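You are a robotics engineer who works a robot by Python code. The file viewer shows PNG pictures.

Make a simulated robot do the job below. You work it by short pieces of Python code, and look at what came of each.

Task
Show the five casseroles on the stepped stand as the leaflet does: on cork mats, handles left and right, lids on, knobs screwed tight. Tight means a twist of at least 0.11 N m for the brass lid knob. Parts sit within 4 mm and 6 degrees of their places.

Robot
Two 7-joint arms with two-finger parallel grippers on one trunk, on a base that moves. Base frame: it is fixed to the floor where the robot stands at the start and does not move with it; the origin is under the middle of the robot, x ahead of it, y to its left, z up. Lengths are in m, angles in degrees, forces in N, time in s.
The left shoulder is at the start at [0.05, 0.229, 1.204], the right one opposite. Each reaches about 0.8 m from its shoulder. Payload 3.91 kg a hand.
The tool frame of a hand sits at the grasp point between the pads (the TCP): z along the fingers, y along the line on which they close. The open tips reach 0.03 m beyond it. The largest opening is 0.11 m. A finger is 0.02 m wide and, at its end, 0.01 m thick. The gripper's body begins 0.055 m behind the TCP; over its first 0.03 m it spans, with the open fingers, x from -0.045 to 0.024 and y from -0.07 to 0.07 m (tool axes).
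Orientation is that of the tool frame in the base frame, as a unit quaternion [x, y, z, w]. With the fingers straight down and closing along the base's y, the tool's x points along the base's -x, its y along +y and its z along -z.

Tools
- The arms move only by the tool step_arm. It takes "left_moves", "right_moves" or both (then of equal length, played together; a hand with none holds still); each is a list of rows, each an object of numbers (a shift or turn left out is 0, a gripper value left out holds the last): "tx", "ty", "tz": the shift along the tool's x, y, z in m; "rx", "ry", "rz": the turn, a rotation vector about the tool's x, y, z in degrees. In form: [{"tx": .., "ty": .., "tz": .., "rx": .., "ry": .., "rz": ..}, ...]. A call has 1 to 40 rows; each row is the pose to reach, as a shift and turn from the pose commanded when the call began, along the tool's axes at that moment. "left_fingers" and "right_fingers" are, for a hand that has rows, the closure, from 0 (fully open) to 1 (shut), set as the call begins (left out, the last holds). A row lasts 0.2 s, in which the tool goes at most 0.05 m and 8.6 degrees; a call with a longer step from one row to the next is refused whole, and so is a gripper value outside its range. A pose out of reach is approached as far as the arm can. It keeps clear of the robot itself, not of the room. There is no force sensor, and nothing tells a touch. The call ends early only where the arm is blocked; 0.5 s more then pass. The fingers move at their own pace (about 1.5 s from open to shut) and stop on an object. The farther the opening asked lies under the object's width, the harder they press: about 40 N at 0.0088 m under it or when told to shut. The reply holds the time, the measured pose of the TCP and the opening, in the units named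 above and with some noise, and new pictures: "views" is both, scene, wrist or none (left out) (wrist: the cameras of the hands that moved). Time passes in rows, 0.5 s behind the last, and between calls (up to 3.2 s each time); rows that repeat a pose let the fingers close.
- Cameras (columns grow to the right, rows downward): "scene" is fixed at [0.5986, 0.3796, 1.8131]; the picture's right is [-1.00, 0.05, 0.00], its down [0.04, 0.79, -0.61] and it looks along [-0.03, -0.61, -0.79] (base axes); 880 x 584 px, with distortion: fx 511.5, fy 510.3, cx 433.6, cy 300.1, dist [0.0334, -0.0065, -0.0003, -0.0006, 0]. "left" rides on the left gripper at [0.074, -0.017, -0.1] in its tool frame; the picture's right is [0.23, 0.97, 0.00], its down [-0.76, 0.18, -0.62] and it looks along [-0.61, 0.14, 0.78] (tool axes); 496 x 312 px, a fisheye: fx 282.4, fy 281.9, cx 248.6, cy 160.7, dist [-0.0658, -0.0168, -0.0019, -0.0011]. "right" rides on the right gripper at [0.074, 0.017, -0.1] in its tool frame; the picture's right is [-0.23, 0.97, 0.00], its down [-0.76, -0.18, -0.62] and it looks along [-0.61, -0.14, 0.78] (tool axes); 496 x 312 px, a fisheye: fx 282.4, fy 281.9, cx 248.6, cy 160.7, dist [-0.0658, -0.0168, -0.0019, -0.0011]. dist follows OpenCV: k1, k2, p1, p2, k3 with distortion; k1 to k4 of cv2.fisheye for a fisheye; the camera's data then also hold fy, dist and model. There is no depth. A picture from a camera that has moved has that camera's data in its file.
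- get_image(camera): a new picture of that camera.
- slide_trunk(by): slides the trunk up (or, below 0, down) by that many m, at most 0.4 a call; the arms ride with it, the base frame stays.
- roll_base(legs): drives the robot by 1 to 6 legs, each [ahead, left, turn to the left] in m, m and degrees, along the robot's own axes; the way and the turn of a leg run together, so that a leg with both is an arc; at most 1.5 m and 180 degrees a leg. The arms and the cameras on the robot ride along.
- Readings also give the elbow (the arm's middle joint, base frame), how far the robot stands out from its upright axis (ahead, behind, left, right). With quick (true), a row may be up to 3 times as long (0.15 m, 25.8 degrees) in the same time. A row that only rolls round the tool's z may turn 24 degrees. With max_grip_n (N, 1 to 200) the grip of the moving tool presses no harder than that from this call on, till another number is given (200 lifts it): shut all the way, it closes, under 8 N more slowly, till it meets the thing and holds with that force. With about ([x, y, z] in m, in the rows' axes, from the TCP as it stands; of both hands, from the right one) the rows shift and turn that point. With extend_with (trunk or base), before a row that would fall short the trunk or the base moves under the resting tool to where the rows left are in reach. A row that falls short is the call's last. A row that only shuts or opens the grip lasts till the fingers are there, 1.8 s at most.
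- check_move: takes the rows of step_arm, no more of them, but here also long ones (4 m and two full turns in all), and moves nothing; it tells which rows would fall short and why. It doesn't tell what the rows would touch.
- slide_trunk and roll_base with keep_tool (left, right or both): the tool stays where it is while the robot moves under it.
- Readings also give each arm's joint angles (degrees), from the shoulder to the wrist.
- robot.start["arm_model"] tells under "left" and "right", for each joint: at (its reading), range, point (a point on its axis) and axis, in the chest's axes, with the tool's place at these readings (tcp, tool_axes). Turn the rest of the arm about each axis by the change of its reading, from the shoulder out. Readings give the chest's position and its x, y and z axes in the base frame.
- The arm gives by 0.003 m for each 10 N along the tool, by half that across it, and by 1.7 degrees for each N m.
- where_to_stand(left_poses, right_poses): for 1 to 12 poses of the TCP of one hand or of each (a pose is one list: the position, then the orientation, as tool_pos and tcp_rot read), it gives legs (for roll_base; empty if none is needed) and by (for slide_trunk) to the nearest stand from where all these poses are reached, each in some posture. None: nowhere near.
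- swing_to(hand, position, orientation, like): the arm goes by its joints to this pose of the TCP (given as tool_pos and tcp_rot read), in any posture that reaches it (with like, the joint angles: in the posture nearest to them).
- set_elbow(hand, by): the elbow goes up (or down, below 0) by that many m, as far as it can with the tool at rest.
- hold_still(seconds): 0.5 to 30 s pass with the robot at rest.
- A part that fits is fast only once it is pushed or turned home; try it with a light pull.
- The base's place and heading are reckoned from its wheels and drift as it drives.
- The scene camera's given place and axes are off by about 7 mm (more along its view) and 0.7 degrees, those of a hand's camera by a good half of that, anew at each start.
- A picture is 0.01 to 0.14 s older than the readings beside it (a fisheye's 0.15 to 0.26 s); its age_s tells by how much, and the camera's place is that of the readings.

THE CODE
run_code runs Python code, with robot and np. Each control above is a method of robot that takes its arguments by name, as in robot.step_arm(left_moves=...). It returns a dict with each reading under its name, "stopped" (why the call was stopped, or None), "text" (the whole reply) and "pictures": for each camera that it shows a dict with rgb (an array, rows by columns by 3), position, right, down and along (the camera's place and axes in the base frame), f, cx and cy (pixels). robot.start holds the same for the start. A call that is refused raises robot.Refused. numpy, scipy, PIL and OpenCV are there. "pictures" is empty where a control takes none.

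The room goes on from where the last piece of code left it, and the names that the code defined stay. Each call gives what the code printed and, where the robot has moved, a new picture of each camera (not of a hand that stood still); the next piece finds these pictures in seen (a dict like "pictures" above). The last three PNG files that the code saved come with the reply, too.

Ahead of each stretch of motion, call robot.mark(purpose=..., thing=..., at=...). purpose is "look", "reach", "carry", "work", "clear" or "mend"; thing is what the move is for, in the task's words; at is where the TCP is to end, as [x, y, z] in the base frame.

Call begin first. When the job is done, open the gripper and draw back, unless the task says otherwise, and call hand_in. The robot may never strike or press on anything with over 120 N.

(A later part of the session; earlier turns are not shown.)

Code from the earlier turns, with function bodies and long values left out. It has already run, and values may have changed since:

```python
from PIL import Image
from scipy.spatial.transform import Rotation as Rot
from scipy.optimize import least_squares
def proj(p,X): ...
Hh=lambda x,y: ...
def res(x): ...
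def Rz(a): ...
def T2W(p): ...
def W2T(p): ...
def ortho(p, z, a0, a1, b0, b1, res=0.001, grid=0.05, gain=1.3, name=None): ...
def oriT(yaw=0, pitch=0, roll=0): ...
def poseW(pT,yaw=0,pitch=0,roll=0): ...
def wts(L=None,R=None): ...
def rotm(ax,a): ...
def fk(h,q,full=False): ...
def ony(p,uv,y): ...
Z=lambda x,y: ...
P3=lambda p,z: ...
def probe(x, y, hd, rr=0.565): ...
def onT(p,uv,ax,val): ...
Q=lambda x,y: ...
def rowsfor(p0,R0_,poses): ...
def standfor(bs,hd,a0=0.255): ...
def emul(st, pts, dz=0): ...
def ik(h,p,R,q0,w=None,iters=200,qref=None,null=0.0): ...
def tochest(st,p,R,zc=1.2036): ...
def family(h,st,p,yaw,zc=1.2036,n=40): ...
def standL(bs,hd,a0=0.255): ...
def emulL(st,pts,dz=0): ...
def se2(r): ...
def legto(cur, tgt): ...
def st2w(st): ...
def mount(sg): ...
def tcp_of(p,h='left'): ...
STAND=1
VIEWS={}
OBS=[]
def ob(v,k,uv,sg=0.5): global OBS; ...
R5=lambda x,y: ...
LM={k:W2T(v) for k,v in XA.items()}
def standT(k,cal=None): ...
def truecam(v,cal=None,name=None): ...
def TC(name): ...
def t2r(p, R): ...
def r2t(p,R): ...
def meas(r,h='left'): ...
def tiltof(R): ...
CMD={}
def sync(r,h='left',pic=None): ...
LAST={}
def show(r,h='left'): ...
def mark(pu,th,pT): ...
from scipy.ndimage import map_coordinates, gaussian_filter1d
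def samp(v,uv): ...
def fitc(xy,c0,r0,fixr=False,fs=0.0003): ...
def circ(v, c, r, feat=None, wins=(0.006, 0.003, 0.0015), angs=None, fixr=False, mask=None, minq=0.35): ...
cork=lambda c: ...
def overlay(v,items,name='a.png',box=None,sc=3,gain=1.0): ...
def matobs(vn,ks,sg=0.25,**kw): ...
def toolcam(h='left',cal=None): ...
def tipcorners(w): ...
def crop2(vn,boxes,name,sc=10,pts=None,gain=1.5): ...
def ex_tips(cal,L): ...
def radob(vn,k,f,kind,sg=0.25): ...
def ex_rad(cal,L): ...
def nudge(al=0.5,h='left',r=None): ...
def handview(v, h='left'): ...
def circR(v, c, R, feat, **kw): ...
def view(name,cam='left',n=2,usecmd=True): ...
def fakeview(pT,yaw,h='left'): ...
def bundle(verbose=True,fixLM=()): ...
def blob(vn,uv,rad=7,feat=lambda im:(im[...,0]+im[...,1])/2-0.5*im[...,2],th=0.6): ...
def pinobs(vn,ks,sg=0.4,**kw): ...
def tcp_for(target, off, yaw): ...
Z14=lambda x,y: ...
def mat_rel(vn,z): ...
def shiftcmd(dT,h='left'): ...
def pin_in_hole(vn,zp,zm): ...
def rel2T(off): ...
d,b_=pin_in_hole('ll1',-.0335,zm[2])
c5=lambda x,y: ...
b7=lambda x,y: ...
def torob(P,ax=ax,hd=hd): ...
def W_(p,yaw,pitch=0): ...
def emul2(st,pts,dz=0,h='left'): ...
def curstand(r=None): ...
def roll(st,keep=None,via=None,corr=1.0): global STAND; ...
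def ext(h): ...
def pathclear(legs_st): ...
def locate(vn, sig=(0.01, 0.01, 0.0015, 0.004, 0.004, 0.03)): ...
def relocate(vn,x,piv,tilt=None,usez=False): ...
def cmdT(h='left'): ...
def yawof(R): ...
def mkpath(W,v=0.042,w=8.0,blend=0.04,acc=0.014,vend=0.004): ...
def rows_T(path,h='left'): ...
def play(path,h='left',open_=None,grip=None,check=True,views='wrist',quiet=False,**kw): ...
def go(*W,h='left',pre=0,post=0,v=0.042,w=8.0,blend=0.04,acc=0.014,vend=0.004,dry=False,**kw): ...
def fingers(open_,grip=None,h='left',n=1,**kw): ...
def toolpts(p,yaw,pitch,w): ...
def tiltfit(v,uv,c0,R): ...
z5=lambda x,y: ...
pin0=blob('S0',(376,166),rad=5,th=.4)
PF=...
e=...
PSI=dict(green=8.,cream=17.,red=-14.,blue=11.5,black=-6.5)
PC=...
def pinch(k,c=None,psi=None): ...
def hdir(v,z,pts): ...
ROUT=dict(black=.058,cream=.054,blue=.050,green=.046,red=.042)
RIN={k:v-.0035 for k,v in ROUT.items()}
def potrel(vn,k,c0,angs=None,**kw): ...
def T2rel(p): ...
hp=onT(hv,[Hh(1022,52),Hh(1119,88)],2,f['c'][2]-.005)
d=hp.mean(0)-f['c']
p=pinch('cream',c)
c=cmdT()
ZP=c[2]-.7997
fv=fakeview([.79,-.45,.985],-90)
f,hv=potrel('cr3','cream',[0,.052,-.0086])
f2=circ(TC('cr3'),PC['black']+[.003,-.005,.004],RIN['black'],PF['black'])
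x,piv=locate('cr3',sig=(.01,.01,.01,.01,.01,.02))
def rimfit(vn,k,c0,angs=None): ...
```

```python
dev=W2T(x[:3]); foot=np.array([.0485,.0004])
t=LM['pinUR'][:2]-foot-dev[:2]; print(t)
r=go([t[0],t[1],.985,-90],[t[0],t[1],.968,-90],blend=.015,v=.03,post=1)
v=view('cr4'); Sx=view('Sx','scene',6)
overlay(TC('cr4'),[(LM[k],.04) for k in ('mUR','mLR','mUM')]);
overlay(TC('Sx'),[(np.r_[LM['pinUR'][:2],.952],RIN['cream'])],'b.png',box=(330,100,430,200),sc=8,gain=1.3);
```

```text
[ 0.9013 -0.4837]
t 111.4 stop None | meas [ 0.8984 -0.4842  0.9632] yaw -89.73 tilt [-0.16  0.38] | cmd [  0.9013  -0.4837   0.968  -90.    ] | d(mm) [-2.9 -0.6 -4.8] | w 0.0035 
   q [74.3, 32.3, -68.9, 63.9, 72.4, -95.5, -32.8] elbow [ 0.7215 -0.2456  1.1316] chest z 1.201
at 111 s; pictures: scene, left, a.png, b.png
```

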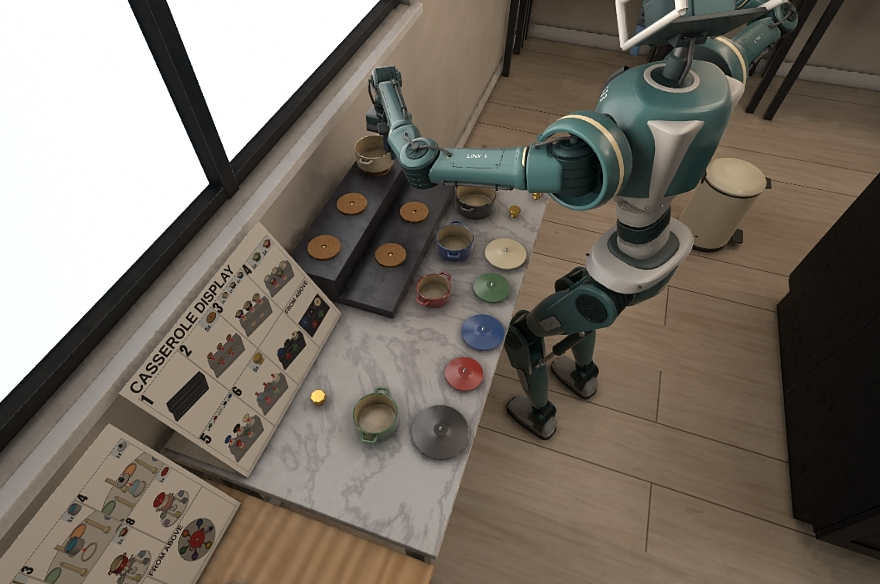

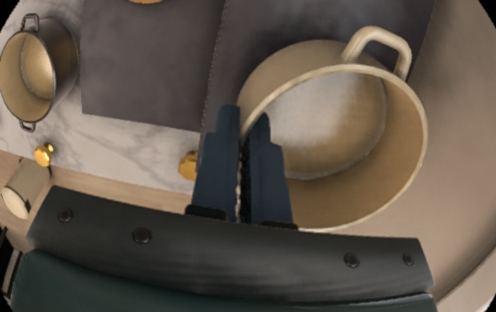

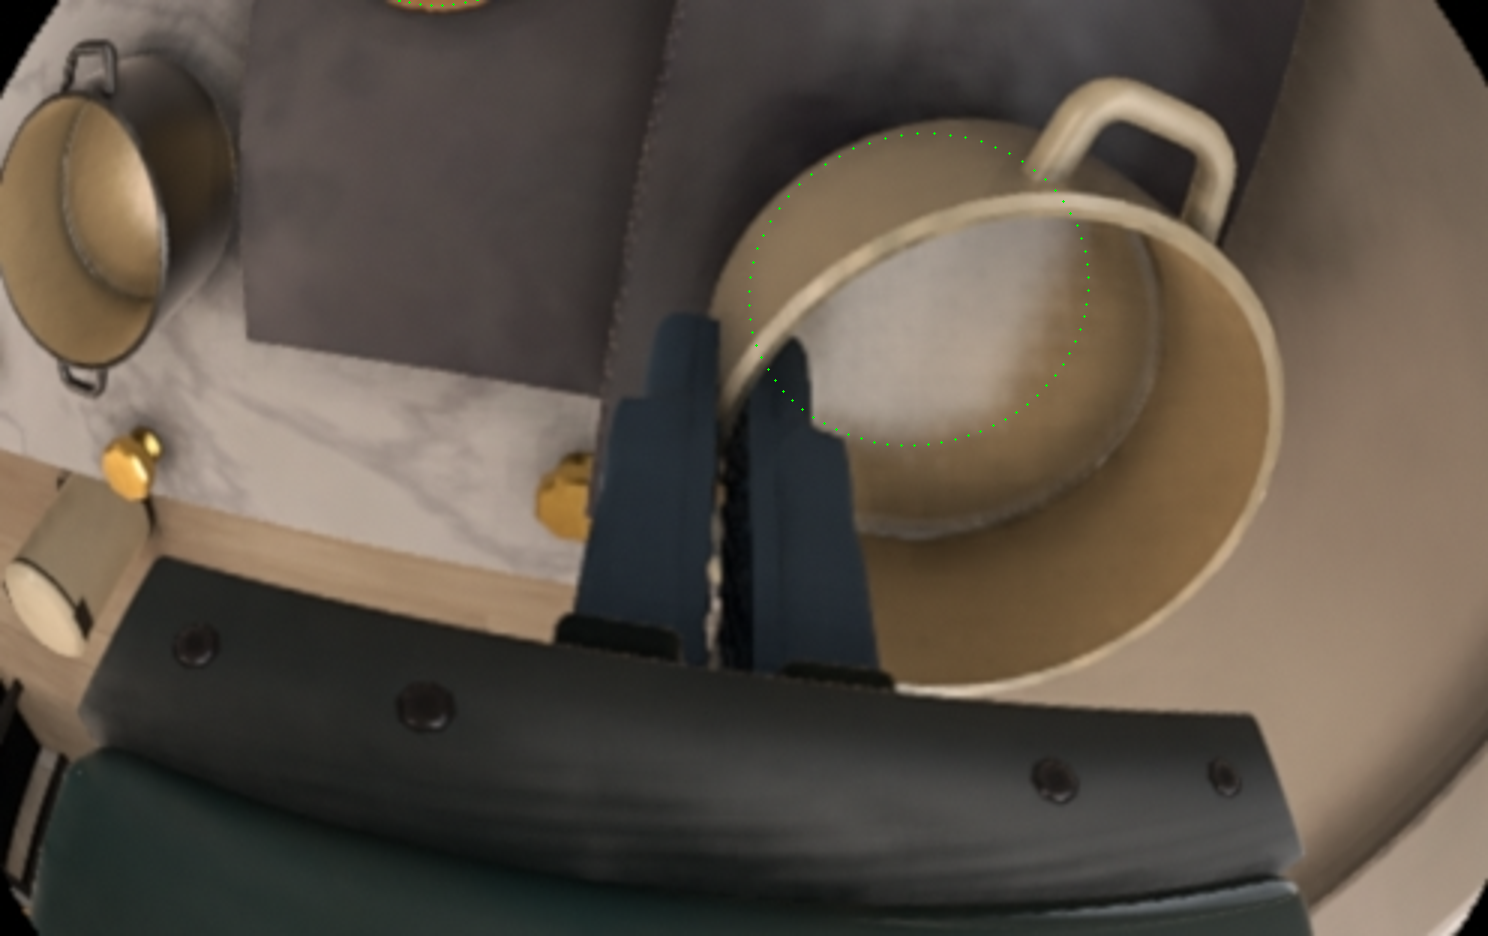

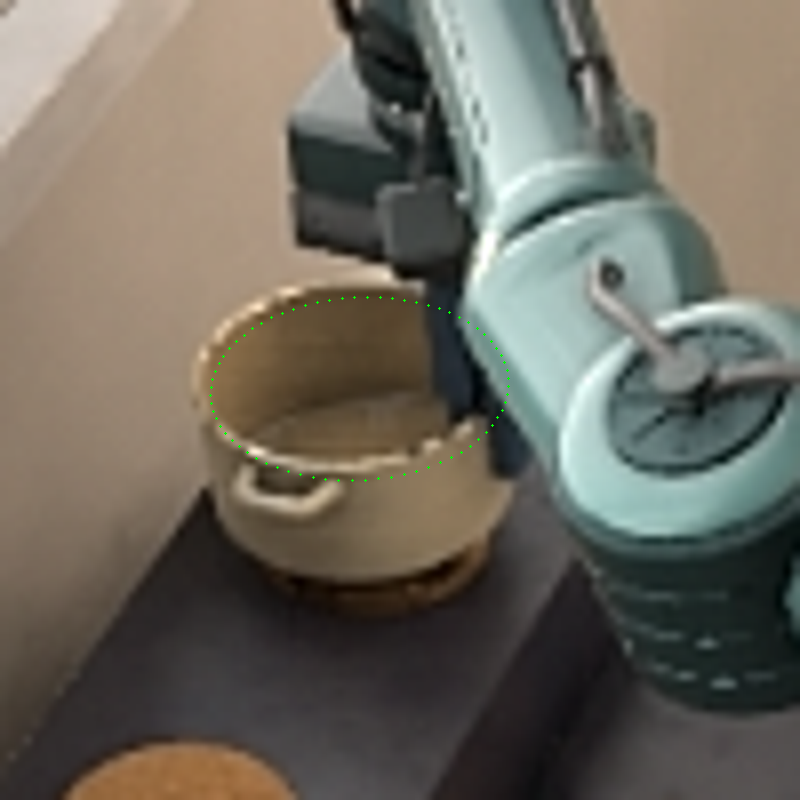

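```python
ob('cr4','standNR',Hh(247,339),.7); ob('cr4','knob3',Hh(124,468),1.5)
f2=circ(TC('cr4'),PC['black']+[.003,-.003,.004],RIN['black'],PF['black']); ob('cr4','pot_black',f2['uv'],.4); print(f2['c'],f2['r'],f2['n'])
x,piv=locate('cr4',sig=(.004,.004,.005,.005,.005,.005))
tv=TC('cr4')
for dz in (.005,.007):
    print(dz,'upper front',onT(tv,[Hh(678,10),Hh(640,190),Hh(606,370)],2,.8885+dz)[:,:2].ravel(),'back',onT(tv,[Hh(1303,10),Hh(1275,120)],2,.8885+dz)[:,0],'lower side',onT(tv,[Hh(300,345),Hh(580,393)],2,.8285+dz)[:,1])
tv=TC('s2c'); print('ref s2c: upper front',onT(tv,[Hh(480,398),Hh(700,461),Hh(950,535)],2,.8885)[:,0],'lower side',onT(tv,[Hh(550,40),Hh(500,220)],2,.8285)[:,1])
tv=TC('um1'); print('ref um1: upper front',onT(tv,[Hh(200,241),Hh(450,270),Hh(1100,410)],2,.8885)[:,0])
tv=TC('lr1'); print('ref lr1: lower side',onT(tv,[Hh(42,120),Hh(58,290),Hh(100,450)],2,.8285)[:,1],onT(tv,b_['uv'],2,.8325) if False else '')
sv=TC('Sx')
for z in (.952,.954,.956):
    f=circ(sv,[.947,-.482,z],RIN['cream'],PF['cream'],wins=(.005,.003,.002),angs=np.r_[np.arange(-80,110,4)],fixr=True); print(z,f['c'],f['n'],f['rms'])
print(LM['pinUR'],onT(TC('S0'),pin0,2,LM['pinUR'][2]))
```

```text
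[ 0.6636 -0.5136  0.8537] 0.05440807823837934 75
locate cr4 shift mm [-3.3 -1.5 -6.3] rot deg [-0.05 -0.01  0.06] res [[-0.8, -0.6], [-0.2, 1.5], [0.3, 0.1]]
0.005 upper front [ 0.8793 -0.4282  0.8792 -0.469   0.8785 -0.5148] back [1.0161 1.0173] lower side [-0.5604 -0.5617]
0.007 upper front [ 0.8794 -0.428   0.8793 -0.4683  0.8787 -0.5136] back [1.0146 1.0158] lower side [-0.5591 -0.5604]
ref s2c: upper front [0.8755 0.8749 0.875 ] lower side [-0.5642 -0.5636]
ref um1: upper front [0.8767 0.8772 0.8793]
ref lr1: lower side [-0.5604 -0.5605 -0.5596] 
0.952 [ 0.9513 -0.4856  0.952 ] 21 0.00034025691046073864
0.954 [ 0.9499 -0.4832  0.954 ] 21 0.0004622716523868184
0.956 [ 0.948  -0.4811  0.956 ] 22 0.0004355491395414031
[ 0.9463 -0.4806  0.8923] [[ 0.9474 -0.481   0.8923]]
at 111 s; pictures: none, as the robot has not moved
```

```python
def handle_in_hand(vn,k,pts,x):
    hv=handview(VIEWS[vn]); hp=onT(hv,pts,2,x[2]-.005); d=hp.mean(0)-x[:3]; e=hp[1]-hp[0]
    a1=np.degrees(np.arctan2(-d[1],-d[0])); a2=np.degrees(np.arctan2(-e[0],e[1])); print('handle',a1,a2,np.linalg.norm(d[:2])); return a1
xr=rimfit('cr4','cream',[0,.052,-.009]); ah=handle_in_hand('cr4','cream',[Hh(1108,91),Hh(1220,141)],xr)
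c=cmdT(); ctr=c[:2]+Rz(np.radians(c[3]))[:2,:2]@[0,.049]+[-.001,.003]; yw=-90-ah+1.0
t=ctr-Rz(np.radians(yw))[:2,:2]@[0,.049]; print(t,yw)
r=go([t[0],t[1],.965,yw],[t[0],t[1],.9535,yw],blend=.002,v=.005,acc=.004,post=1)
v=view('cr5'); rimfit('cr5','cream',[0,.052,-.009]); Sx=view('Sx','scene',6); sv=TC('Sx')
f=circ(sv,[.947,-.481,.9432],RIN['cream'],PF['cream'],wins=(.005,.003,.002),angs=np.r_[np.arange(-80,110,4)],fixr=True); print(f['c'],f['n'],f['rms'])
overlay(sv,[(np.r_[.9474,-.481,.9432],RIN['cream'])],'b.png',box=(330,100,430,200),sc=8,gain=1.3);
```

```text
cr4 rim [ 0.0001  0.0501 -0.0084] normal deg [0.48 1.08] err 0.00009
handle -0.4535582486155171 0.9882090272115661 0.06780160330105092
[ 0.9003 -0.4819] -88.54644175138448
t 112.4 stop None | meas [ 0.8981 -0.4821  0.9526] yaw -88.74 tilt [ 1.02 -0.11] | cmd [  0.9003  -0.4819   0.9535 -88.5464] | d(mm) [-2.2 -0.2 -0.9] | w 0.0035 
   q [72.9, 33.0, -68.9, 64.9, 71.3, -93.6, -31.6] elbow [ 0.7188 -0.2384  1.129 ] chest z 1.1995
cr5 rim [ 0.0001  0.0499 -0.0081] normal deg [0.68 1.  ] err 0.00010
[ 0.952  -0.4835  0.9432] 27 0.0003082988564167416
at 112 s; pictures: scene, left, b.png
```

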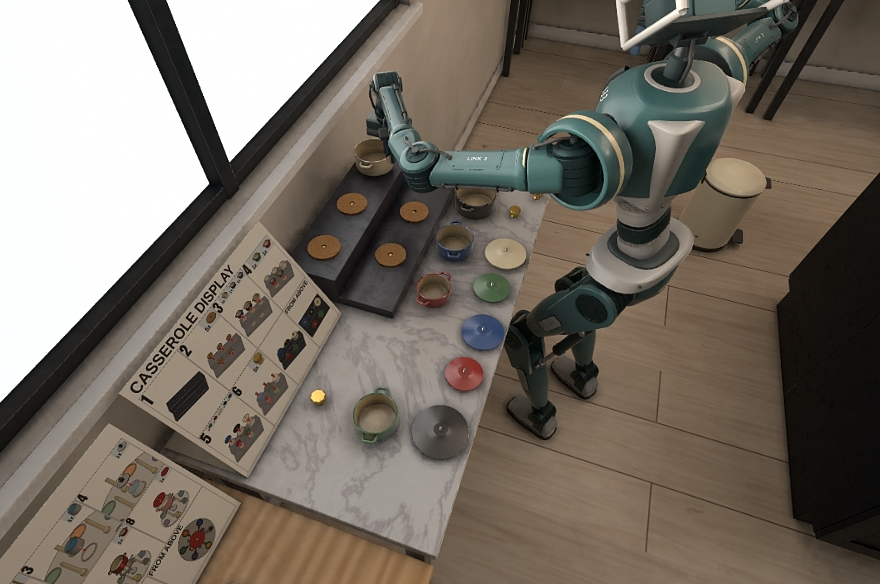

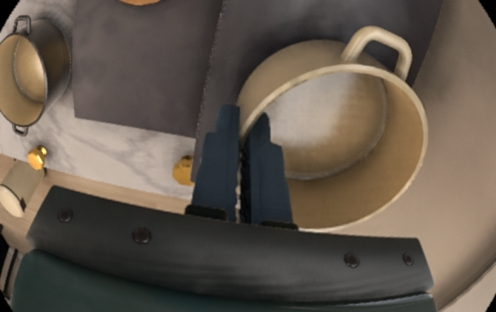

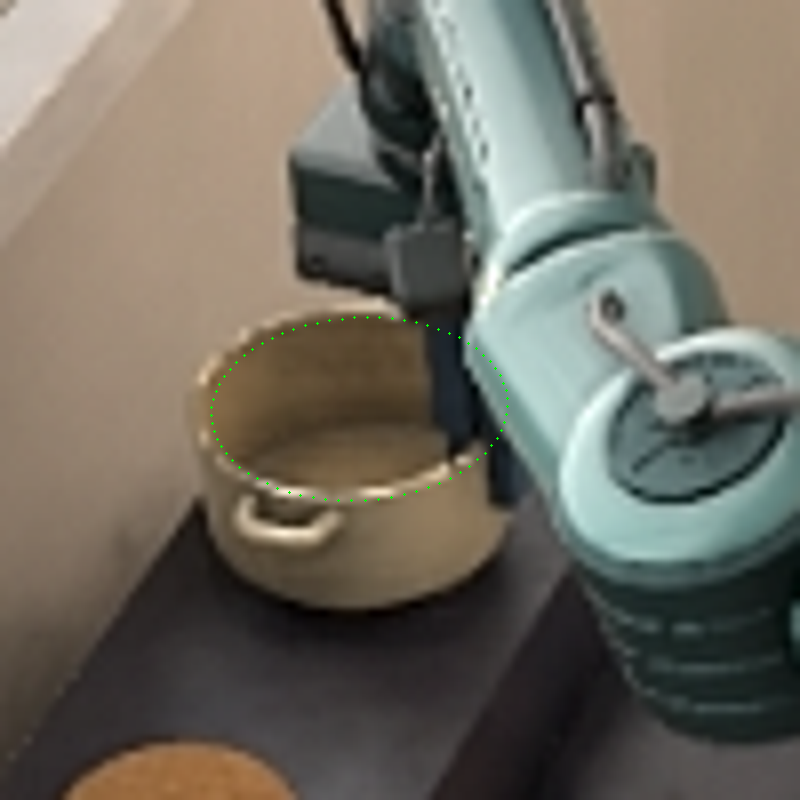

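```python
def lineedge(v,P0,P1,nrm,win=.005,n=25,feat=None,sign=0):
    out=[]
    for t in np.linspace(0,1,n):
        P=np.array(P0)*(1-t)+np.array(P1)*t; dr=np.linspace(-win,win,101); uv=proj(v,T2W(P+np.outer(dr,nrm))); col=samp(v,uv)
        if np.isnan(col).any(): continue
        px=np.linalg.norm(uv[-1]-uv[0])/100; g=gaussian_filter1d(col.mean(1) if feat is None else feat(col),max(.8/px,1),order=1,mode='nearest')
        g=np.abs(g) if sign==0 else sign*g; i=np.argmax(g[3:-3])+3; out.append(P+dr[i]*np.array(nrm))
    return np.array(out)
def strip(vn,v,a0,a1,b0,b1,z):
    return np.array(ortho(v,z,a0,a1,b0,b1,res=0.0002,grid=0.005,gain=2.2))
def tilted(vn,tilt,dz=0):
    v=dict(TC(vn)); p,R=tcp_of(VIEWS[vn]); piv=standT(v['stand'])[0]@p+standT(v['stand'])[1]; Rr=Rot.from_rotvec(T2W(np.radians([tilt[1],-tilt[0],0]))).as_matrix()
    v=truecam(VIEWS[vn]); v=dict(v); v['position']=piv+Rr@(v['position']-piv)+[0,0,dz]
    for k in ('right','down','along'): v[k]=Rr@v[k]
    return v
print('read tilt',tiltof(r2t(*VIEWS['cr5']['read'])[1]),r2t(*VIEWS['cr5']['read'])[0])
v5=tilted('cr5',(1.0,-.1),-.001)
ims=[strip('cr5',v5,.865,.895,-.50,-.42,.8885),strip('um2',TC('um2'),.865,.895,-.25,-.17,.8885),strip('ul2',TC('ul2'),.865,.895,-.15,-.07,.8885)]
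ims2=[strip('cr5',v5,1.0,1.03,-.47,-.39,.8885),strip('um2',TC('um2'),1.0,1.03,-.37,-.29,.8885),strip('ul2',TC('ul2'),1.0,1.03,-.2,-.12,.8885)]
h_=min(i.shape[0] for i in ims+ims2); w_=min(i.shape[1] for i in ims+ims2)
Image.fromarray(np.vstack([np.hstack([i[:h_,:w_] for i in ims2]),np.hstack([i[:h_,:w_] for i in ims])])).save('a.png')
for vn in ('um2','ul2'): print(vn,'pin',onT(TC(vn),[o[2] for o in OBS if o[0]=='um2'][-1] if vn=='um2' else blob('ul2',(239,126)),2,.8925),W2T(TC(vn)['position']))
print('pot centre in that frame',cmdT()[:2]+Rz(np.radians(cmdT()[3]))[:2,:2]@[0.0001,.0499],W2T(v5['position']))
```

```text
read tilt [ 0.9663 -0.014 ] [ 0.8983 -0.4824  0.9541]
um2 pin [[ 0.9468 -0.3149  0.8925]] [ 0.875  -0.3295  1.0227]
ul2 pin [[ 0.9464 -0.1502  0.8925]] [ 0.8727 -0.1625  1.0176]
pot centre in that frame [ 0.9502 -0.4807] [ 0.8839 -0.4091  1.0485]
at 112 s; pictures: a.png
```

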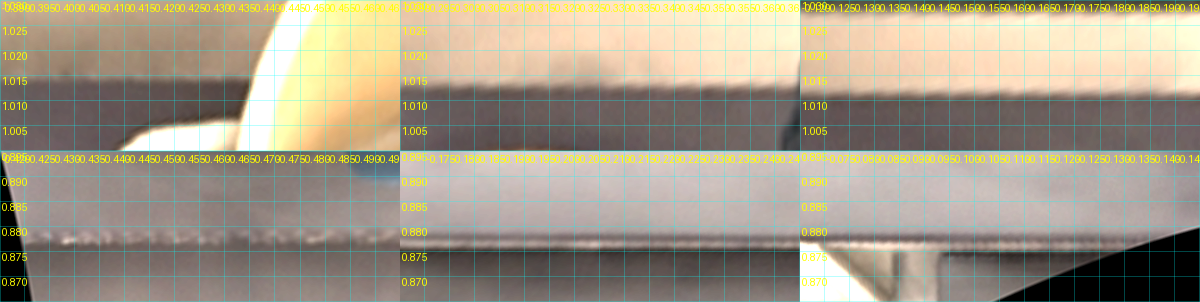

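```python
f=circ(TC('s2c'),LM['mLR'],.04,cork); print('LR mat - pin',f['c'][:2]-onT(TC('s2c'),[o[2] for o in OBS if o[0]=='s2c' and o[1]=='pinLR'],2,.8325)[0,:2]); mLR=LM['pinLR'][:2]+f['c'][:2]-onT(TC('s2c'),[o[2] for o in OBS if o[0]=='s2c' and o[1]=='pinLR'],2,.8325)[0,:2]
f=circ(v5,np.r_[mLR,.8347],.04,cork,wins=(.004,.002),angs=np.arange(240,301,2),fixr=True); print(f['c'],mLR,f['n'])
e=lineedge(v5,[.76,-.562,.8285],[.86,-.562,.8285],[0,1,0]); print('side cr5',e[:,1].mean(),np.polyfit(e[:,0],e[:,1],1)[0])
e=lineedge(TC('lr2'),[.76,-.562,.8285],[.86,-.562,.8285],[0,1,0]); print('side lr2',e[:,1].mean(),onT(TC('lr2'),blob('lr2',(243,128)),2,.8325))
e=lineedge(TC('s2c'),[.80,-.562,.8285],[.86,-.562,.8285],[0,1,0]); print('side s2c',e[:,1].mean(),LM['pinLR'])
```

```text
LR mat - pin [-0.0016 -0.0016]
Traceback (most recent call last):
  File "code76", line 3, in <module>
    f=circ(v5,np.r_[mLR,.8347],.04,cork,wins=(.004,.002),angs=np.arange(240,301,2),fixr=True); print(f['c'],mLR,f['n'])
  File "code20", line 28, in circ
    E=np.array(E);St=np.array(St); E=E[St>minq*np.percentile(St,70)]
                                               ~~~~~~~~~~~~~^^^^^^^
IndexError: index -1 is out of bounds for axis 0 with size 0
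at 112 s; pictures: none, as the robot has not moved
```

```python
e=lineedge(v5,[.76,-.562,.8285],[.86,-.562,.8285],[0,1,0]); print('side cr5',e[:,1].mean(),np.polyfit(e[:,0],e[:,1],1)[0])
e=lineedge(TC('lr2'),[.76,-.562,.8285],[.86,-.562,.8285],[0,1,0]); print('side lr2',e[:,1].mean(),onT(TC('lr2'),blob('lr2',(243,128)),2,.8325))
e=lineedge(TC('s2c'),[.80,-.562,.8285],[.86,-.562,.8285],[0,1,0]); print('side s2c',e[:,1].mean(),LM['pinLR'])
print(onT(v5,[(141,5.3)],2,.8347))
```

```text
side cr5 -0.5616760000000002 0.0027692307692305856
side lr2 -0.562284 [[ 0.807  -0.3998  0.8325]]
side s2c -0.5647920000000001 [ 0.8064 -0.4002  0.8324]
[[ 0.8111 -0.4421  0.8347]]
at 112 s; pictures: none, as the robot has not moved
```

```python
c=cmdT()
r=play(np.array([[c[0]-.001,c[1],c[2]+.003,c[3]],[c[0]-.003,c[1],c[2]+.003,c[3]],[c[0]-.003,c[1],c[2]+.001,c[3]]]))
mark('clear','cream casserole',[c[0],c[1],1.0])
r=fingers(.026)
v=view('cr6'); xr=rimfit('cr6','cream',[0,.052,-.009]); v6=truecam(VIEWS['cr6'])
e=lineedge(v6,[.8775,-.44,.8885],[.8775,-.49,.8885],[1,0,0],win=.004); e2=lineedge(v6,[1.013,-.40,.8885],[1.013,-.425,.8885],[1,0,0],win=.006)
print('front',e[:,0].mean(),'back',e2[:,0].mean(),'pot',rel2T(xr[:3]))
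Image.fromarray(np.vstack([strip('',v6,1.0,1.03,-.47,-.39,.8885),strip('',v6,.865,.895,-.50,-.42,.8885)])).resize((800,600)).save('a.png')
```

```text
t 113.4 stop None | meas [ 0.8952 -0.4818  0.9522] yaw -88.58 tilt [1.2  0.18] | cmd [  0.8973  -0.4819   0.9545 -88.5464] | d(mm) [-2.   0.1 -2.3] | w 0.0035 
   q [72.6, 33.4, -68.9, 66.2, 71.1, -93.7, -30.6] elbow [ 0.7155 -0.2372  1.129 ] chest z 1.1994
t 114.2 stop None | meas [ 0.8957 -0.4811  0.9495] yaw -88.58 tilt [0.03 0.25] | cmd [  0.8973  -0.4819   0.9545 -88.5464] | d(mm) [-1.6  0.8 -5. ] | w 0.0263 
   q [72.5, 32.9, -68.8, 64.9, 71.7, -94.1, -31.3] elbow [ 0.7174 -0.2426  1.1254] chest z 1.1994
cr6 rim [-0.0003  0.0493 -0.0037] normal deg [ 0.94 -0.28] err 0.00007
front 0.876588 back 1.0178623999999998 pot [ 0.9466 -0.4804  0.9508]
Traceback (most recent call last):
  File "code78", line 9, in <module>
    Image.fromarray(np.vstack([strip('',v6,1.0,1.03,-.47,-.39,.8885),strip('',v6,.865,.895,-.50,-.42,.8885)])).resize((800,600)).save('a.png')
                    ~~~~~~~~~^^^^^^^^^^^^^^^^^^^^^^^^^^^^^^^^^^^^^^^^^^^^^^^^^^^^^^^^^^^^^^^^^^^^^^^^^^^^^^^^
ValueError: all the input array dimensions except for the concatenation axis must match exactly, but along dimension 1, the array at index 0 has size 400 and the array at index 1 has size 401
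at 114 s; pictures: scene, left
```

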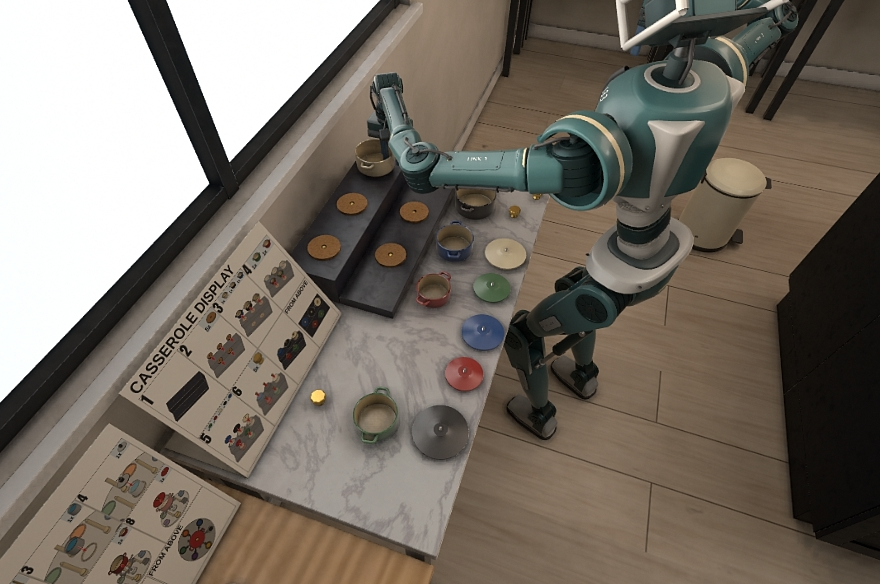

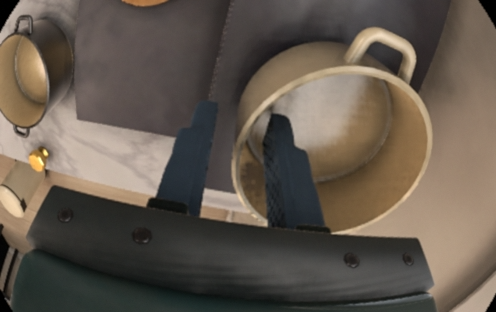

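```python
PAIRS=[]
def addpair(r=None,h='left'):
    r=r or LAST['r']; p,R=meas(r,h); PAIRS.append([STAND,CMD[h][0].copy(),CMD[h][1].copy(),p,R])
def fixcmd(h='left'):
    P=[q for q in PAIRS if q[0]==STAND]; c0=np.mean([q[1] for q in P],0)
    def tr(x,p,R):
        Rr=Rot.from_rotvec([x[1],x[2],0]).as_matrix(); return Rr@(p-c0)+c0+[0,0,x[0]],Rr@R
    def f(x):
        out=[]
        for q in P:
            p,R=tr(x,q[1],q[2]); out+=[(q[3][2]-p[2])/.001]+list(Rot.from_matrix(q[4]@R.T).as_rotvec()[:2]/.0025)
        return np.r_[out,x[1:]/.005]
    o=least_squares(f,np.zeros(3),x_scale=.001); x=o.x
    for q in P: q[1],q[2]=tr(x,q[1],q[2])
    CMD[h]=tr(x,*CMD[h]); print('fix z mm %.1f tilt deg'%(x[0]*1000),np.round(np.degrees(x[1:]),2),'z res',np.round(o.fun[:-2:3],1))
def fakepair(cT,yaw,mT,tilt):
    p,R=t2r(np.array(cT),oriT(yaw)); p2,R2=t2r(np.array(mT),Rot.from_rotvec(np.radians([tilt[1],-tilt[0],0])).as_matrix()@oriT(yaw)); PAIRS.append([STAND,p,R,p2,R2])
fakepair([.6137,-.0118,.895],-70,[.6144,-.0118,.8922],(-.11,.05)); fakepair([.6115,-.0133,.8567],-70,[.609,-.0126,.8543],(-.11,.05)); fakepair([.63,.045,1.022],-2,[.63,.045,1.0219],(-.02,.11))
addpair(); fixcmd(); print(cmdT())
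print(hdir(TC('cr3'),PC['black'][2]+.001,[Hh(*p) for p in [(331,123),(391,131),(297,465),(347,481)]]),hdir(TC('cr4'),PC['black'][2]+.001,[Hh(*p) for p in [(76,49),(110,46),(64,378),(99,389)]]))
PSI['black']=-7.5
p=pinch('black'); p[2]+=.001; c=cmdT()
mark('reach','black casserole',p)
r=go([c[0],c[1],1.0,c[3]],[.75,-.50,1.0,-92],[p[0],p[1],.95,p[3]],[p[0],p[1],.897,p[3]],blend=.04,post=1); addpair()
v=view('bk1'); f,hv=potrel('bk1','black',T2rel(PC['black'])); print(f['c'],f['n'],f['rms'],T2rel(PC['black']))
overlay(hv,[(f['c'],RIN['black'])]);
```

```text
fix z mm -2.6 tilt deg [0.18 0.  ] z res [-0.6 -0.2  1.9 -1.1]
[  0.8973  -0.482    0.9506 -88.5463]
(np.float64(-7.535222136850261), array([ 0.6673, -0.5143,  0.8507]), np.float64(0.1376148688665905), np.float64(0.02127690293903304)) (np.float64(-8.16134724818338), array([ 0.6666, -0.5116,  0.8507]), np.float64(0.14019512836640607), np.float64(0.021581746613648468))
t 117.1 stop None | meas [ 0.6069 -0.5067  0.8967] yaw -97.55 tilt [ 0.18 -0.14] | cmd [  0.608   -0.5071   0.897  -97.5   ] | d(mm) [-1.   0.4 -0.3] | w 0.0263 
   q [58.7, 34.7, -79.0, 120.3, 63.9, -96.1, 12.9] elbow [ 0.695  -0.2184  1.0664] chest z 1.1993
[ 0.0007  0.0534 -0.0463] 61 0.00016977688122786494 [-0.      0.056  -0.0473]
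at 117 s; pictures: scene, left, a.png
```

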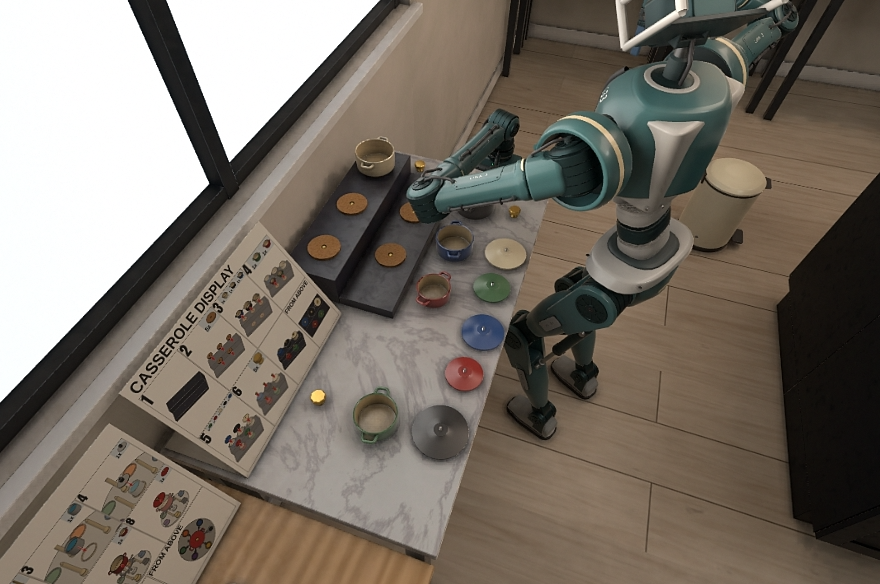

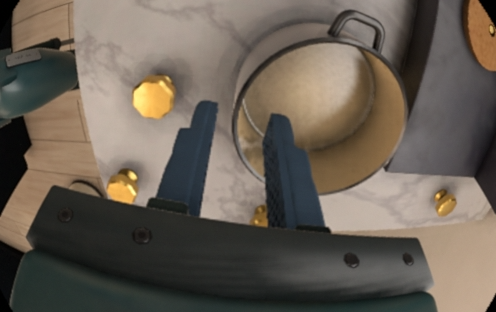

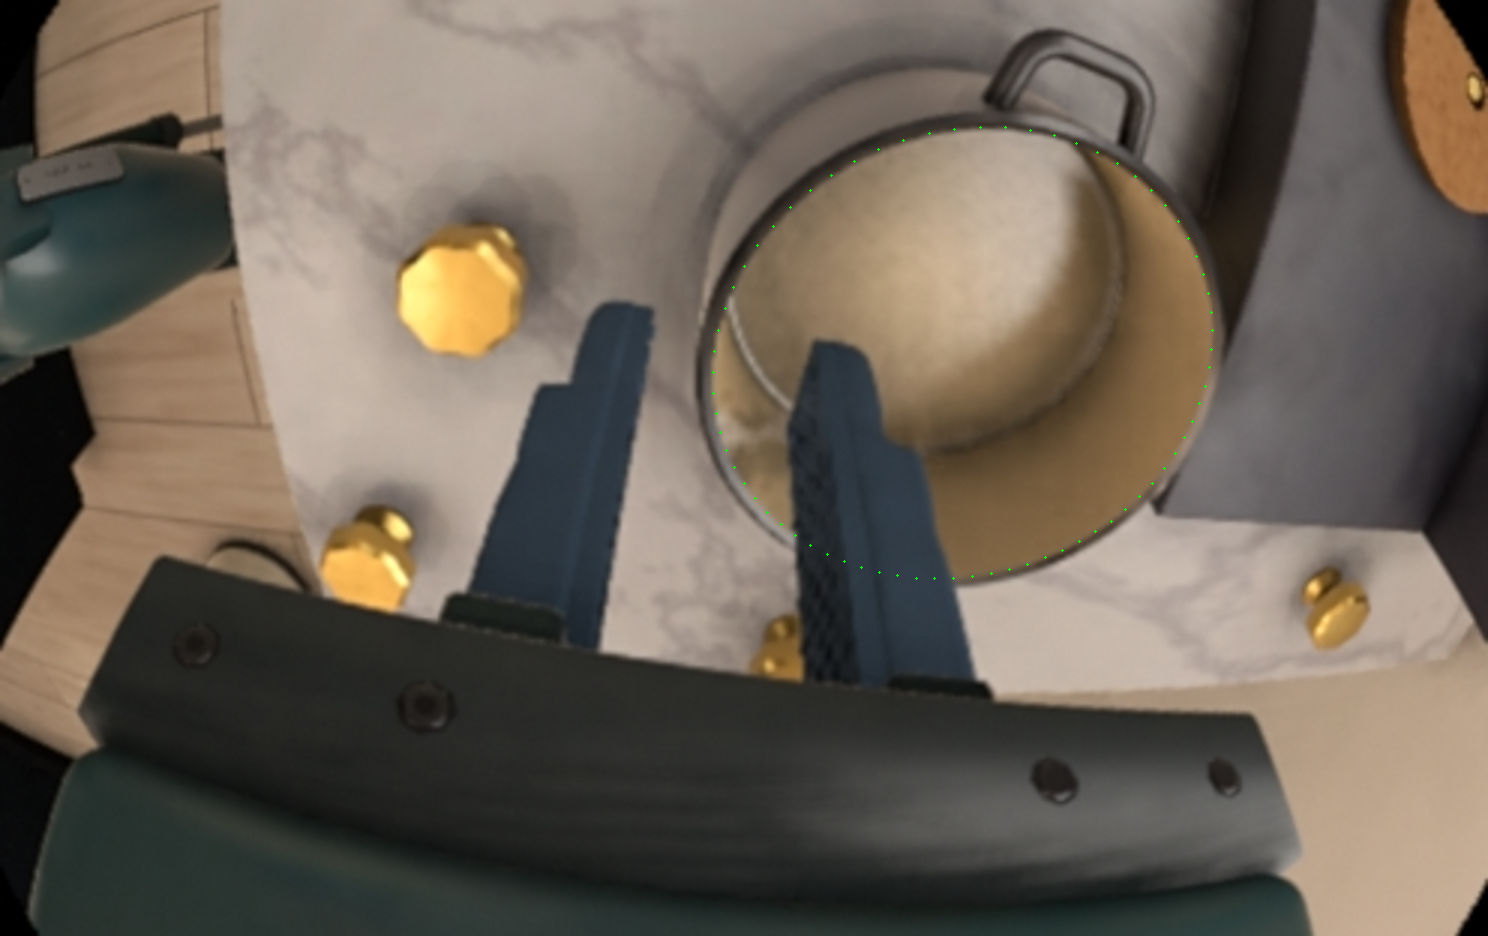

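```python
xr=rimfit('bk1','black',f['c']); handle_in_hand('bk1','black',[Hh(1048,42),Hh(1140,84)],xr)
c=rel2T(f['c']); p=pinch('black',c); print(c,p)
r=go(list(p),v=0.02); addpair()
r=fingers(0,200)
v=view('bk2'); xr=rimfit('bk2','black',[0,.056,-.008]); ZP=cmdT()[2]-.7995; print('ZP',ZP)
c=cmdT(); t=LM['pinUM'][:2]-[.0535,0]+[.001,0]
mark('carry','black casserole',[t[0],t[1],.895+ZP])
r=go([c[0],c[1],.955,c[3]],[.735,t[1],.985,-89],[t[0],t[1],.985,-89],[t[0],t[1],.895+ZP+.010,-89],blend=.04,post=1)
v=view('bk3'); xr=rimfit('bk3','black',[0,.056,-.008])
overlay(TC('bk3'),[(LM[k],.04) for k in ('mLL','mLR','mUM')]+[(rel2T(xr[:3]),RIN['black']),([.9465,-.4806,.943],RIN['cream'])]);
```

```text
bk1 rim [ 0.0007  0.053  -0.0454] normal deg [0.85 0.21] err 0.00008
handle -0.5800091114309673 -1.743826943884631 0.07081015861720749
[ 0.6608 -0.5148  0.8507] [  0.6053  -0.5075   0.8577 -97.5   ]
t 118.2 stop None | meas [ 0.6038 -0.5061  0.856 ] yaw -97.55 tilt [ 0.18 -0.14] | cmd [  0.6053  -0.5075   0.8577 -97.5   ] | d(mm) [-1.5  1.4 -1.7] | w 0.0263 
   q [54.9, 34.3, -82.1, 117.2, 58.6, -91.8, 11.5] elbow [ 0.6862 -0.2177  1.0475] chest z 1.1993
t 119.0 stop None | meas [ 0.6047 -0.5061  0.857 ] yaw -97.49 tilt [ 1.17 -0.17] | cmd [  0.6053  -0.5075   0.8577 -97.5   ] | d(mm) [-0.6  1.4 -0.7] | w 0.0036 
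   q [55.0, 34.2, -82.3, 117.5, 57.8, -92.0, 11.8] elbow [ 0.6846 -0.2191  1.048 ] chest z 1.1994
bk2 rim [ 0.0002  0.0549 -0.0064] normal deg [0.59 0.66] err 0.00006
ZP 0.05822973942724796
t 122.4 stop None | meas [ 0.894  -0.3139  0.9622] yaw -89.15 tilt [-0.07  0.32] | cmd [  0.8944  -0.3152   0.9632 -89.    ] | d(mm) [-0.4  1.3 -1. ] | w 0.0031 
   q [66.3, 59.2, -64.2, 82.4, 77.4, -93.7, -40.3] elbow [ 0.6843 -0.1029  1.1389] chest z 1.2037
bk3 rim [-0.0002  0.0553 -0.0136] normal deg [0.39 1.66] err 0.00006
at 122 s; pictures: scene, left, a.png
```

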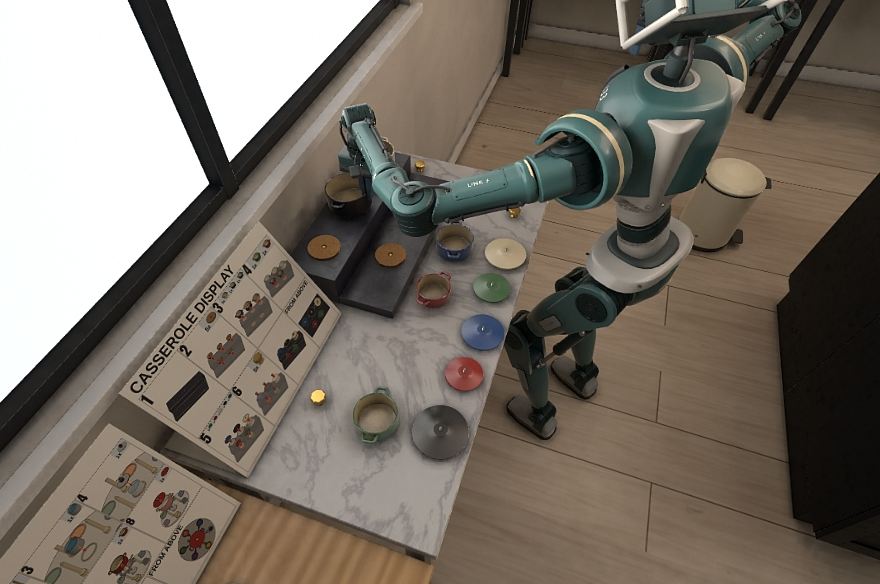

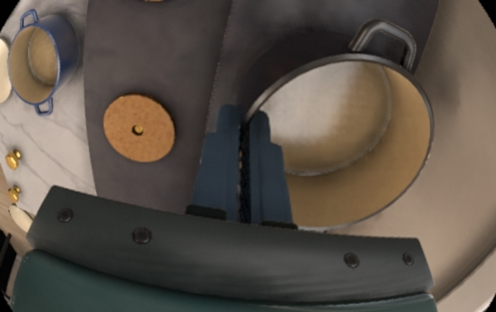

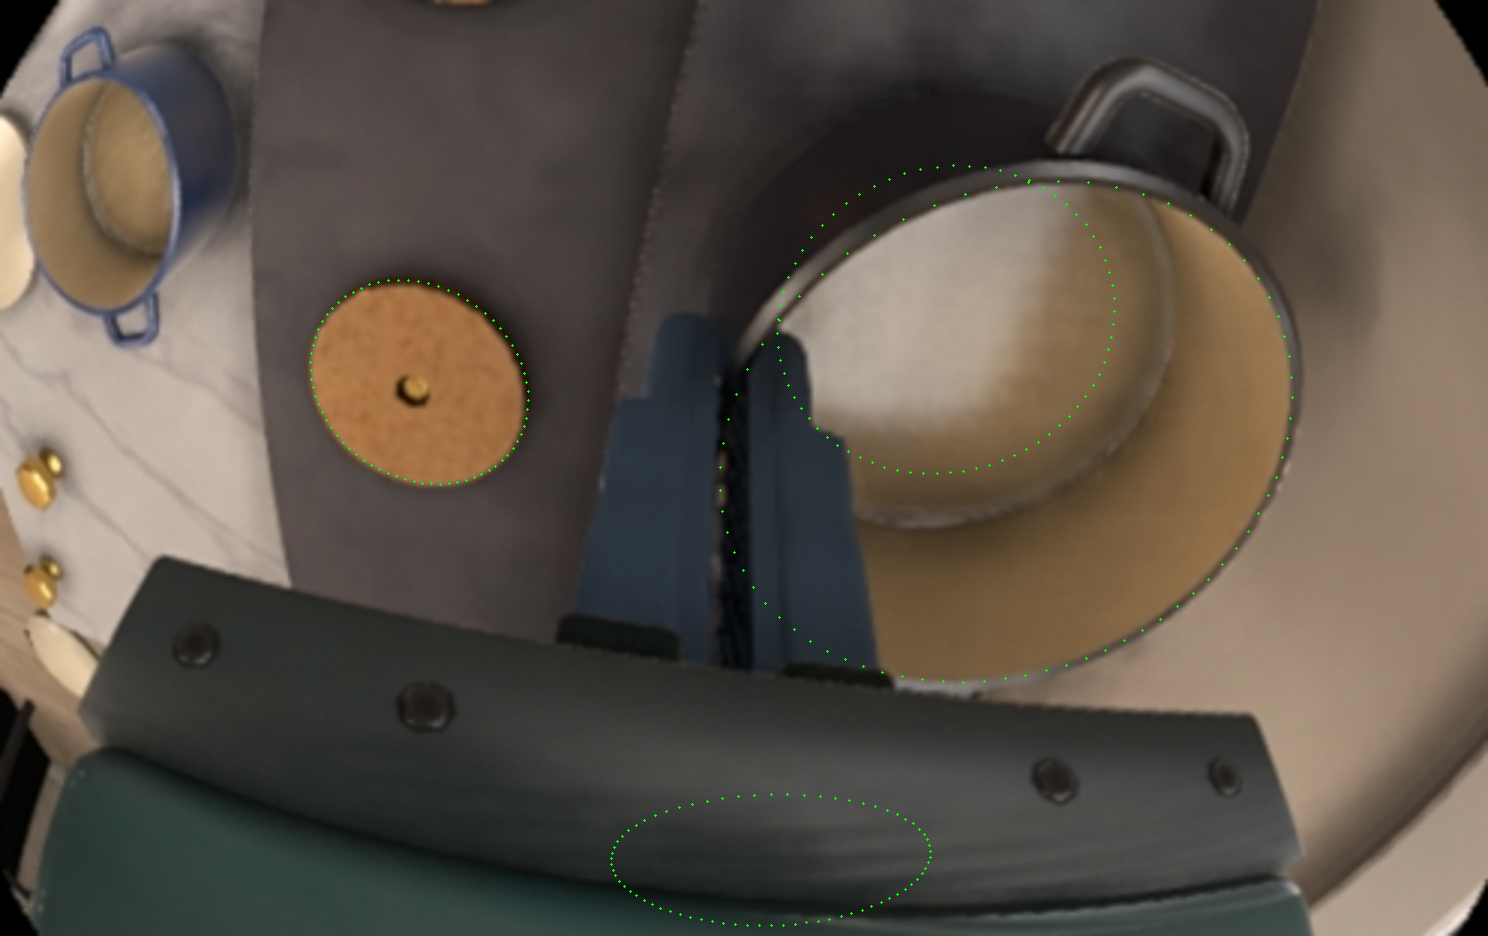

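```python
ob('bk3','pinLR',blob('bk3',Hh(416,388),rad=5),.4); ob('bk3','knob2',Hh(34,484),1.5); ob('bk3','knob1',Hh(39,585),1.5)
f2=circ(TC('bk3'),PC['blue'],RIN['blue'],PF['blue']); ob('bk3','pot_blue',f2['uv'],.4); print(f2['c'],f2['r'],f2['n'])
x,piv=locate('bk3',sig=(.003,.003,.002,.004,.004,.004))
tv=truecam(VIEWS['bk3'])
e=lineedge(tv,[.8775,-.26,.8885],[.8775,-.33,.8885],[1,0,0],win=.004); e2=lineedge(tv,[1.013,-.235,.8885],[1.013,-.265,.8885],[1,0,0],win=.006)
print('front',np.median(e[:,0]),'back',np.median(e2[:,0]))
print('LR mat',circR(tv,LM['mLR'],.04,cork)['c'],mLR)
foot=xr[:3]-.0515*np.r_[xr[3:],1]; print('rim',rel2T(xr[:3]),'foot',rel2T(foot),'pin',LM['pinUM'])
handle_in_hand('bk3','black',[Hh(1128,72),Hh(1238,128)],xr)
Image.fromarray(strip('',tv,.865,.895,-.34,-.24,.8885)).save('a.png')
```

```text
[ 0.6689 -0.3361  0.8436] 0.04512850987561113 77
locate bk3 shift mm [0.3 0.8 2.1] rot deg [-0.25 -0.05 -0.3 ] res [[-0.2, 0.4], [-0.3, 1.0], [-0.5, 1.6], [0.1, -0.6]]
front 0.87494 back 1.01132
LR mat [ 0.8047 -0.403   0.8321] [ 0.8048 -0.4018]
rim [ 0.9497 -0.3141  0.9497] foot [ 0.9482 -0.3138  0.8982] pin [ 0.9469 -0.3152  0.892 ]
handle -0.4857888142684492 -0.5803238558501991 0.07124520599595814
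at 122 s; pictures: a.png
```

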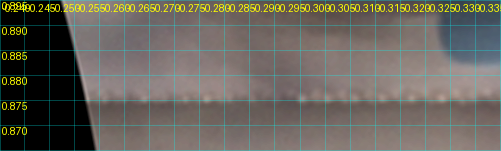

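```python
c=cmdT(); t=c[:2]+[-.0023,-.002]
r=play(np.array([[t[0],t[1],c[2],c[3]],[t[0],t[1],c[2]-.002,c[3]],[t[0],t[1],c[2]-.005,c[3]],[t[0],t[1],c[2]-.0068,c[3]]]))
v=view('bk4'); xr=rimfit('bk4','black',[0,.056,-.013])
def potcheck(vn,k,xr,b0,pin):
    tv=truecam(VIEWS[vn]); tl=tiltof(r2t(*VIEWS[vn]['read'])[1]); tl=(tl+tiltof(r2t(*meas(LAST['r']))[1]))/2; tv=tilted(vn,tl)
    e=lineedge(tv,[.8775,b0+.055,.8885],[.8775,b0-.015,.8885],[1,0,0],win=.004); e2=lineedge(tv,[1.013,b0+.08,.8885],[1.013,b0+.05,.8885],[1,0,0],win=.006)
    c=rel2T(xr[:3]); print('tilt',tl,'front',np.median(e[:,0]),'back',np.median(e2[:,0]),'rim',c,'a off mm %.1f'%((c[0]-np.median(e[:,0])-.0706)*1000),'b off mm %.1f'%((c[1]-pin[1])*1000)); return tv
tv=potcheck('bk4','black',xr,-.315,LM['pinUM']); print('LR mat',circR(tv,LM['mLR'],.04,cork)['c'],mLR)
```

```text
t 123.4 stop None | meas [ 0.8903 -0.3164  0.9607] yaw -88.90 tilt [1.4  0.05] | cmd [  0.8921  -0.3172   0.9564 -89.    ] | d(mm) [-1.8  0.8  4.3] | w 0.0031 
   q [65.4, 59.8, -64.2, 84.5, 76.5, -92.3, -38.5] elbow [ 0.6807 -0.0995  1.1405] chest z 1.2017
bk4 rim [-0.0003  0.0551 -0.013 ] normal deg [0.5  1.46] err 0.00005
tilt [ 1.311  -0.0182] front 0.8764599999999999 back 1.0111999999999999 rim [ 0.9471 -0.316   0.9434] a off mm 0.1 b off mm -0.7
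LR mat [ 0.8059 -0.4008  0.8289] [ 0.8048 -0.4018]
at 123 s; pictures: scene, left
```

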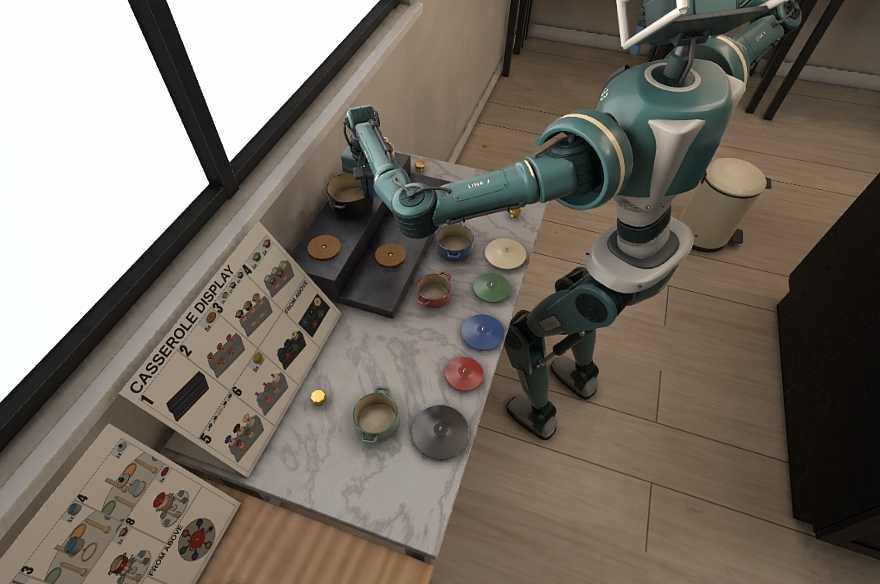

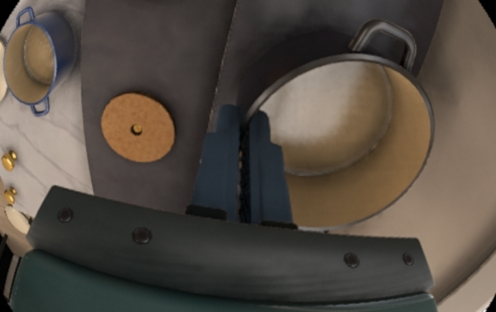

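```python
mark('clear','black casserole',[.892,-.317,1.0])
r=fingers(.026); addpair()
v=view('bk5'); xr=rimfit('bk5','black',[0,.056,-.009]); tv=potcheck('bk5','black',xr,-.315,LM['pinUM']); print('LR mat',circR(tv,LM['mLR'],.04,cork)['c'],mLR)
fixcmd()
hb=hdir(TC('bk3'),PC['blue'][2]-.006,[Hh(*p) for p in [(68,52),(100,33),(116,338),(150,340)]]); print(hb)
hb2=hdir(TC('L1'),PC['blue'][2]-.006,[Hh(*p) for p in [(1155,142),(1170,175),(989,232),(1002,262)]]); print(hb2)
PSI['blue']=(hb[0]+hb2[0])/2
p=pinch('blue'); p[0]-=.002; c=cmdT()
mark('reach','blue casserole',p)
go([c[0],c[1],1.0,c[3]],[.75,-.33,.99,-84],[p[0],p[1],.93,p[3]],[p[0],p[1],p[2],p[3]],[p[0],p[1],.93,p[3]],[.72,-.2,.975,-89],[.9,-.15,.975,-89],dry=True)
r=go([c[0],c[1],1.0,c[3]],[.75,-.33,.99,-84],[p[0],p[1],.93,p[3]],[p[0],p[1],.89,p[3]],blend=.04,post=1); addpair()
v=view('bl1'); f,hv=potrel('bl1','blue',T2rel(PC['blue'])); print(f['c'],f['n'],f['rms'],T2rel(PC['blue']))
overlay(hv,[(f['c'],RIN['blue'])]);
```

```text
t 124.1 stop None | meas [ 0.8912 -0.3176  0.9559] yaw -88.74 tilt [0.19 0.29] | cmd [  0.8921  -0.3172   0.9564 -89.    ] | d(mm) [-0.8 -0.4 -0.5] | w 0.0263 
   q [65.3, 59.2, -64.3, 83.2, 76.9, -92.6, -39.2] elbow [ 0.6809 -0.1022  1.1372] chest z 1.2016
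bk5 rim [-0.0006  0.0542 -0.0074] normal deg [0.28 0.04] err 0.00004
tilt [0.1868 0.1522] front 0.87622 back 1.0140799999999999 rim [ 0.9463 -0.3157  0.949 ] a off mm -0.5 b off mm -0.5
LR mat [ 0.805  -0.4003  0.8344] [ 0.8048 -0.4018]
fix z mm -0.4 tilt deg [-0.   -0.08] z res [-0.3  0.1  2.2 -0.9  0.3 -1.1 -0.4]
(np.float64(12.9249029870245), array([ 0.6682, -0.3368,  0.8376]), np.float64(0.12426183553819616), np.float64(0.02111164600041658))
(np.float64(14.421535994781799), array([ 0.6673, -0.3362,  0.8376]), np.float64(0.12258758735564908), np.float64(0.024184564053421207))
22 every row is in reach
t 126.9 stop None | meas [ 0.618  -0.3453  0.89  ] yaw -76.54 tilt [0. 0.] | cmd [  0.6189  -0.3462   0.89   -76.3268] | d(mm) [-0.8  0.9  0. ] | w 0.0263 
   q [48.2, 69.5, -75.3, 138.5, 62.1, -84.2, 20.6] elbow [ 0.6398 -0.0486  1.1227] chest z 1.1987
[-0.0003  0.049  -0.0468] 66 0.00010647486817902743 [ 0.0005  0.0499 -0.0464]
at 127 s; pictures: scene, left, a.png
```

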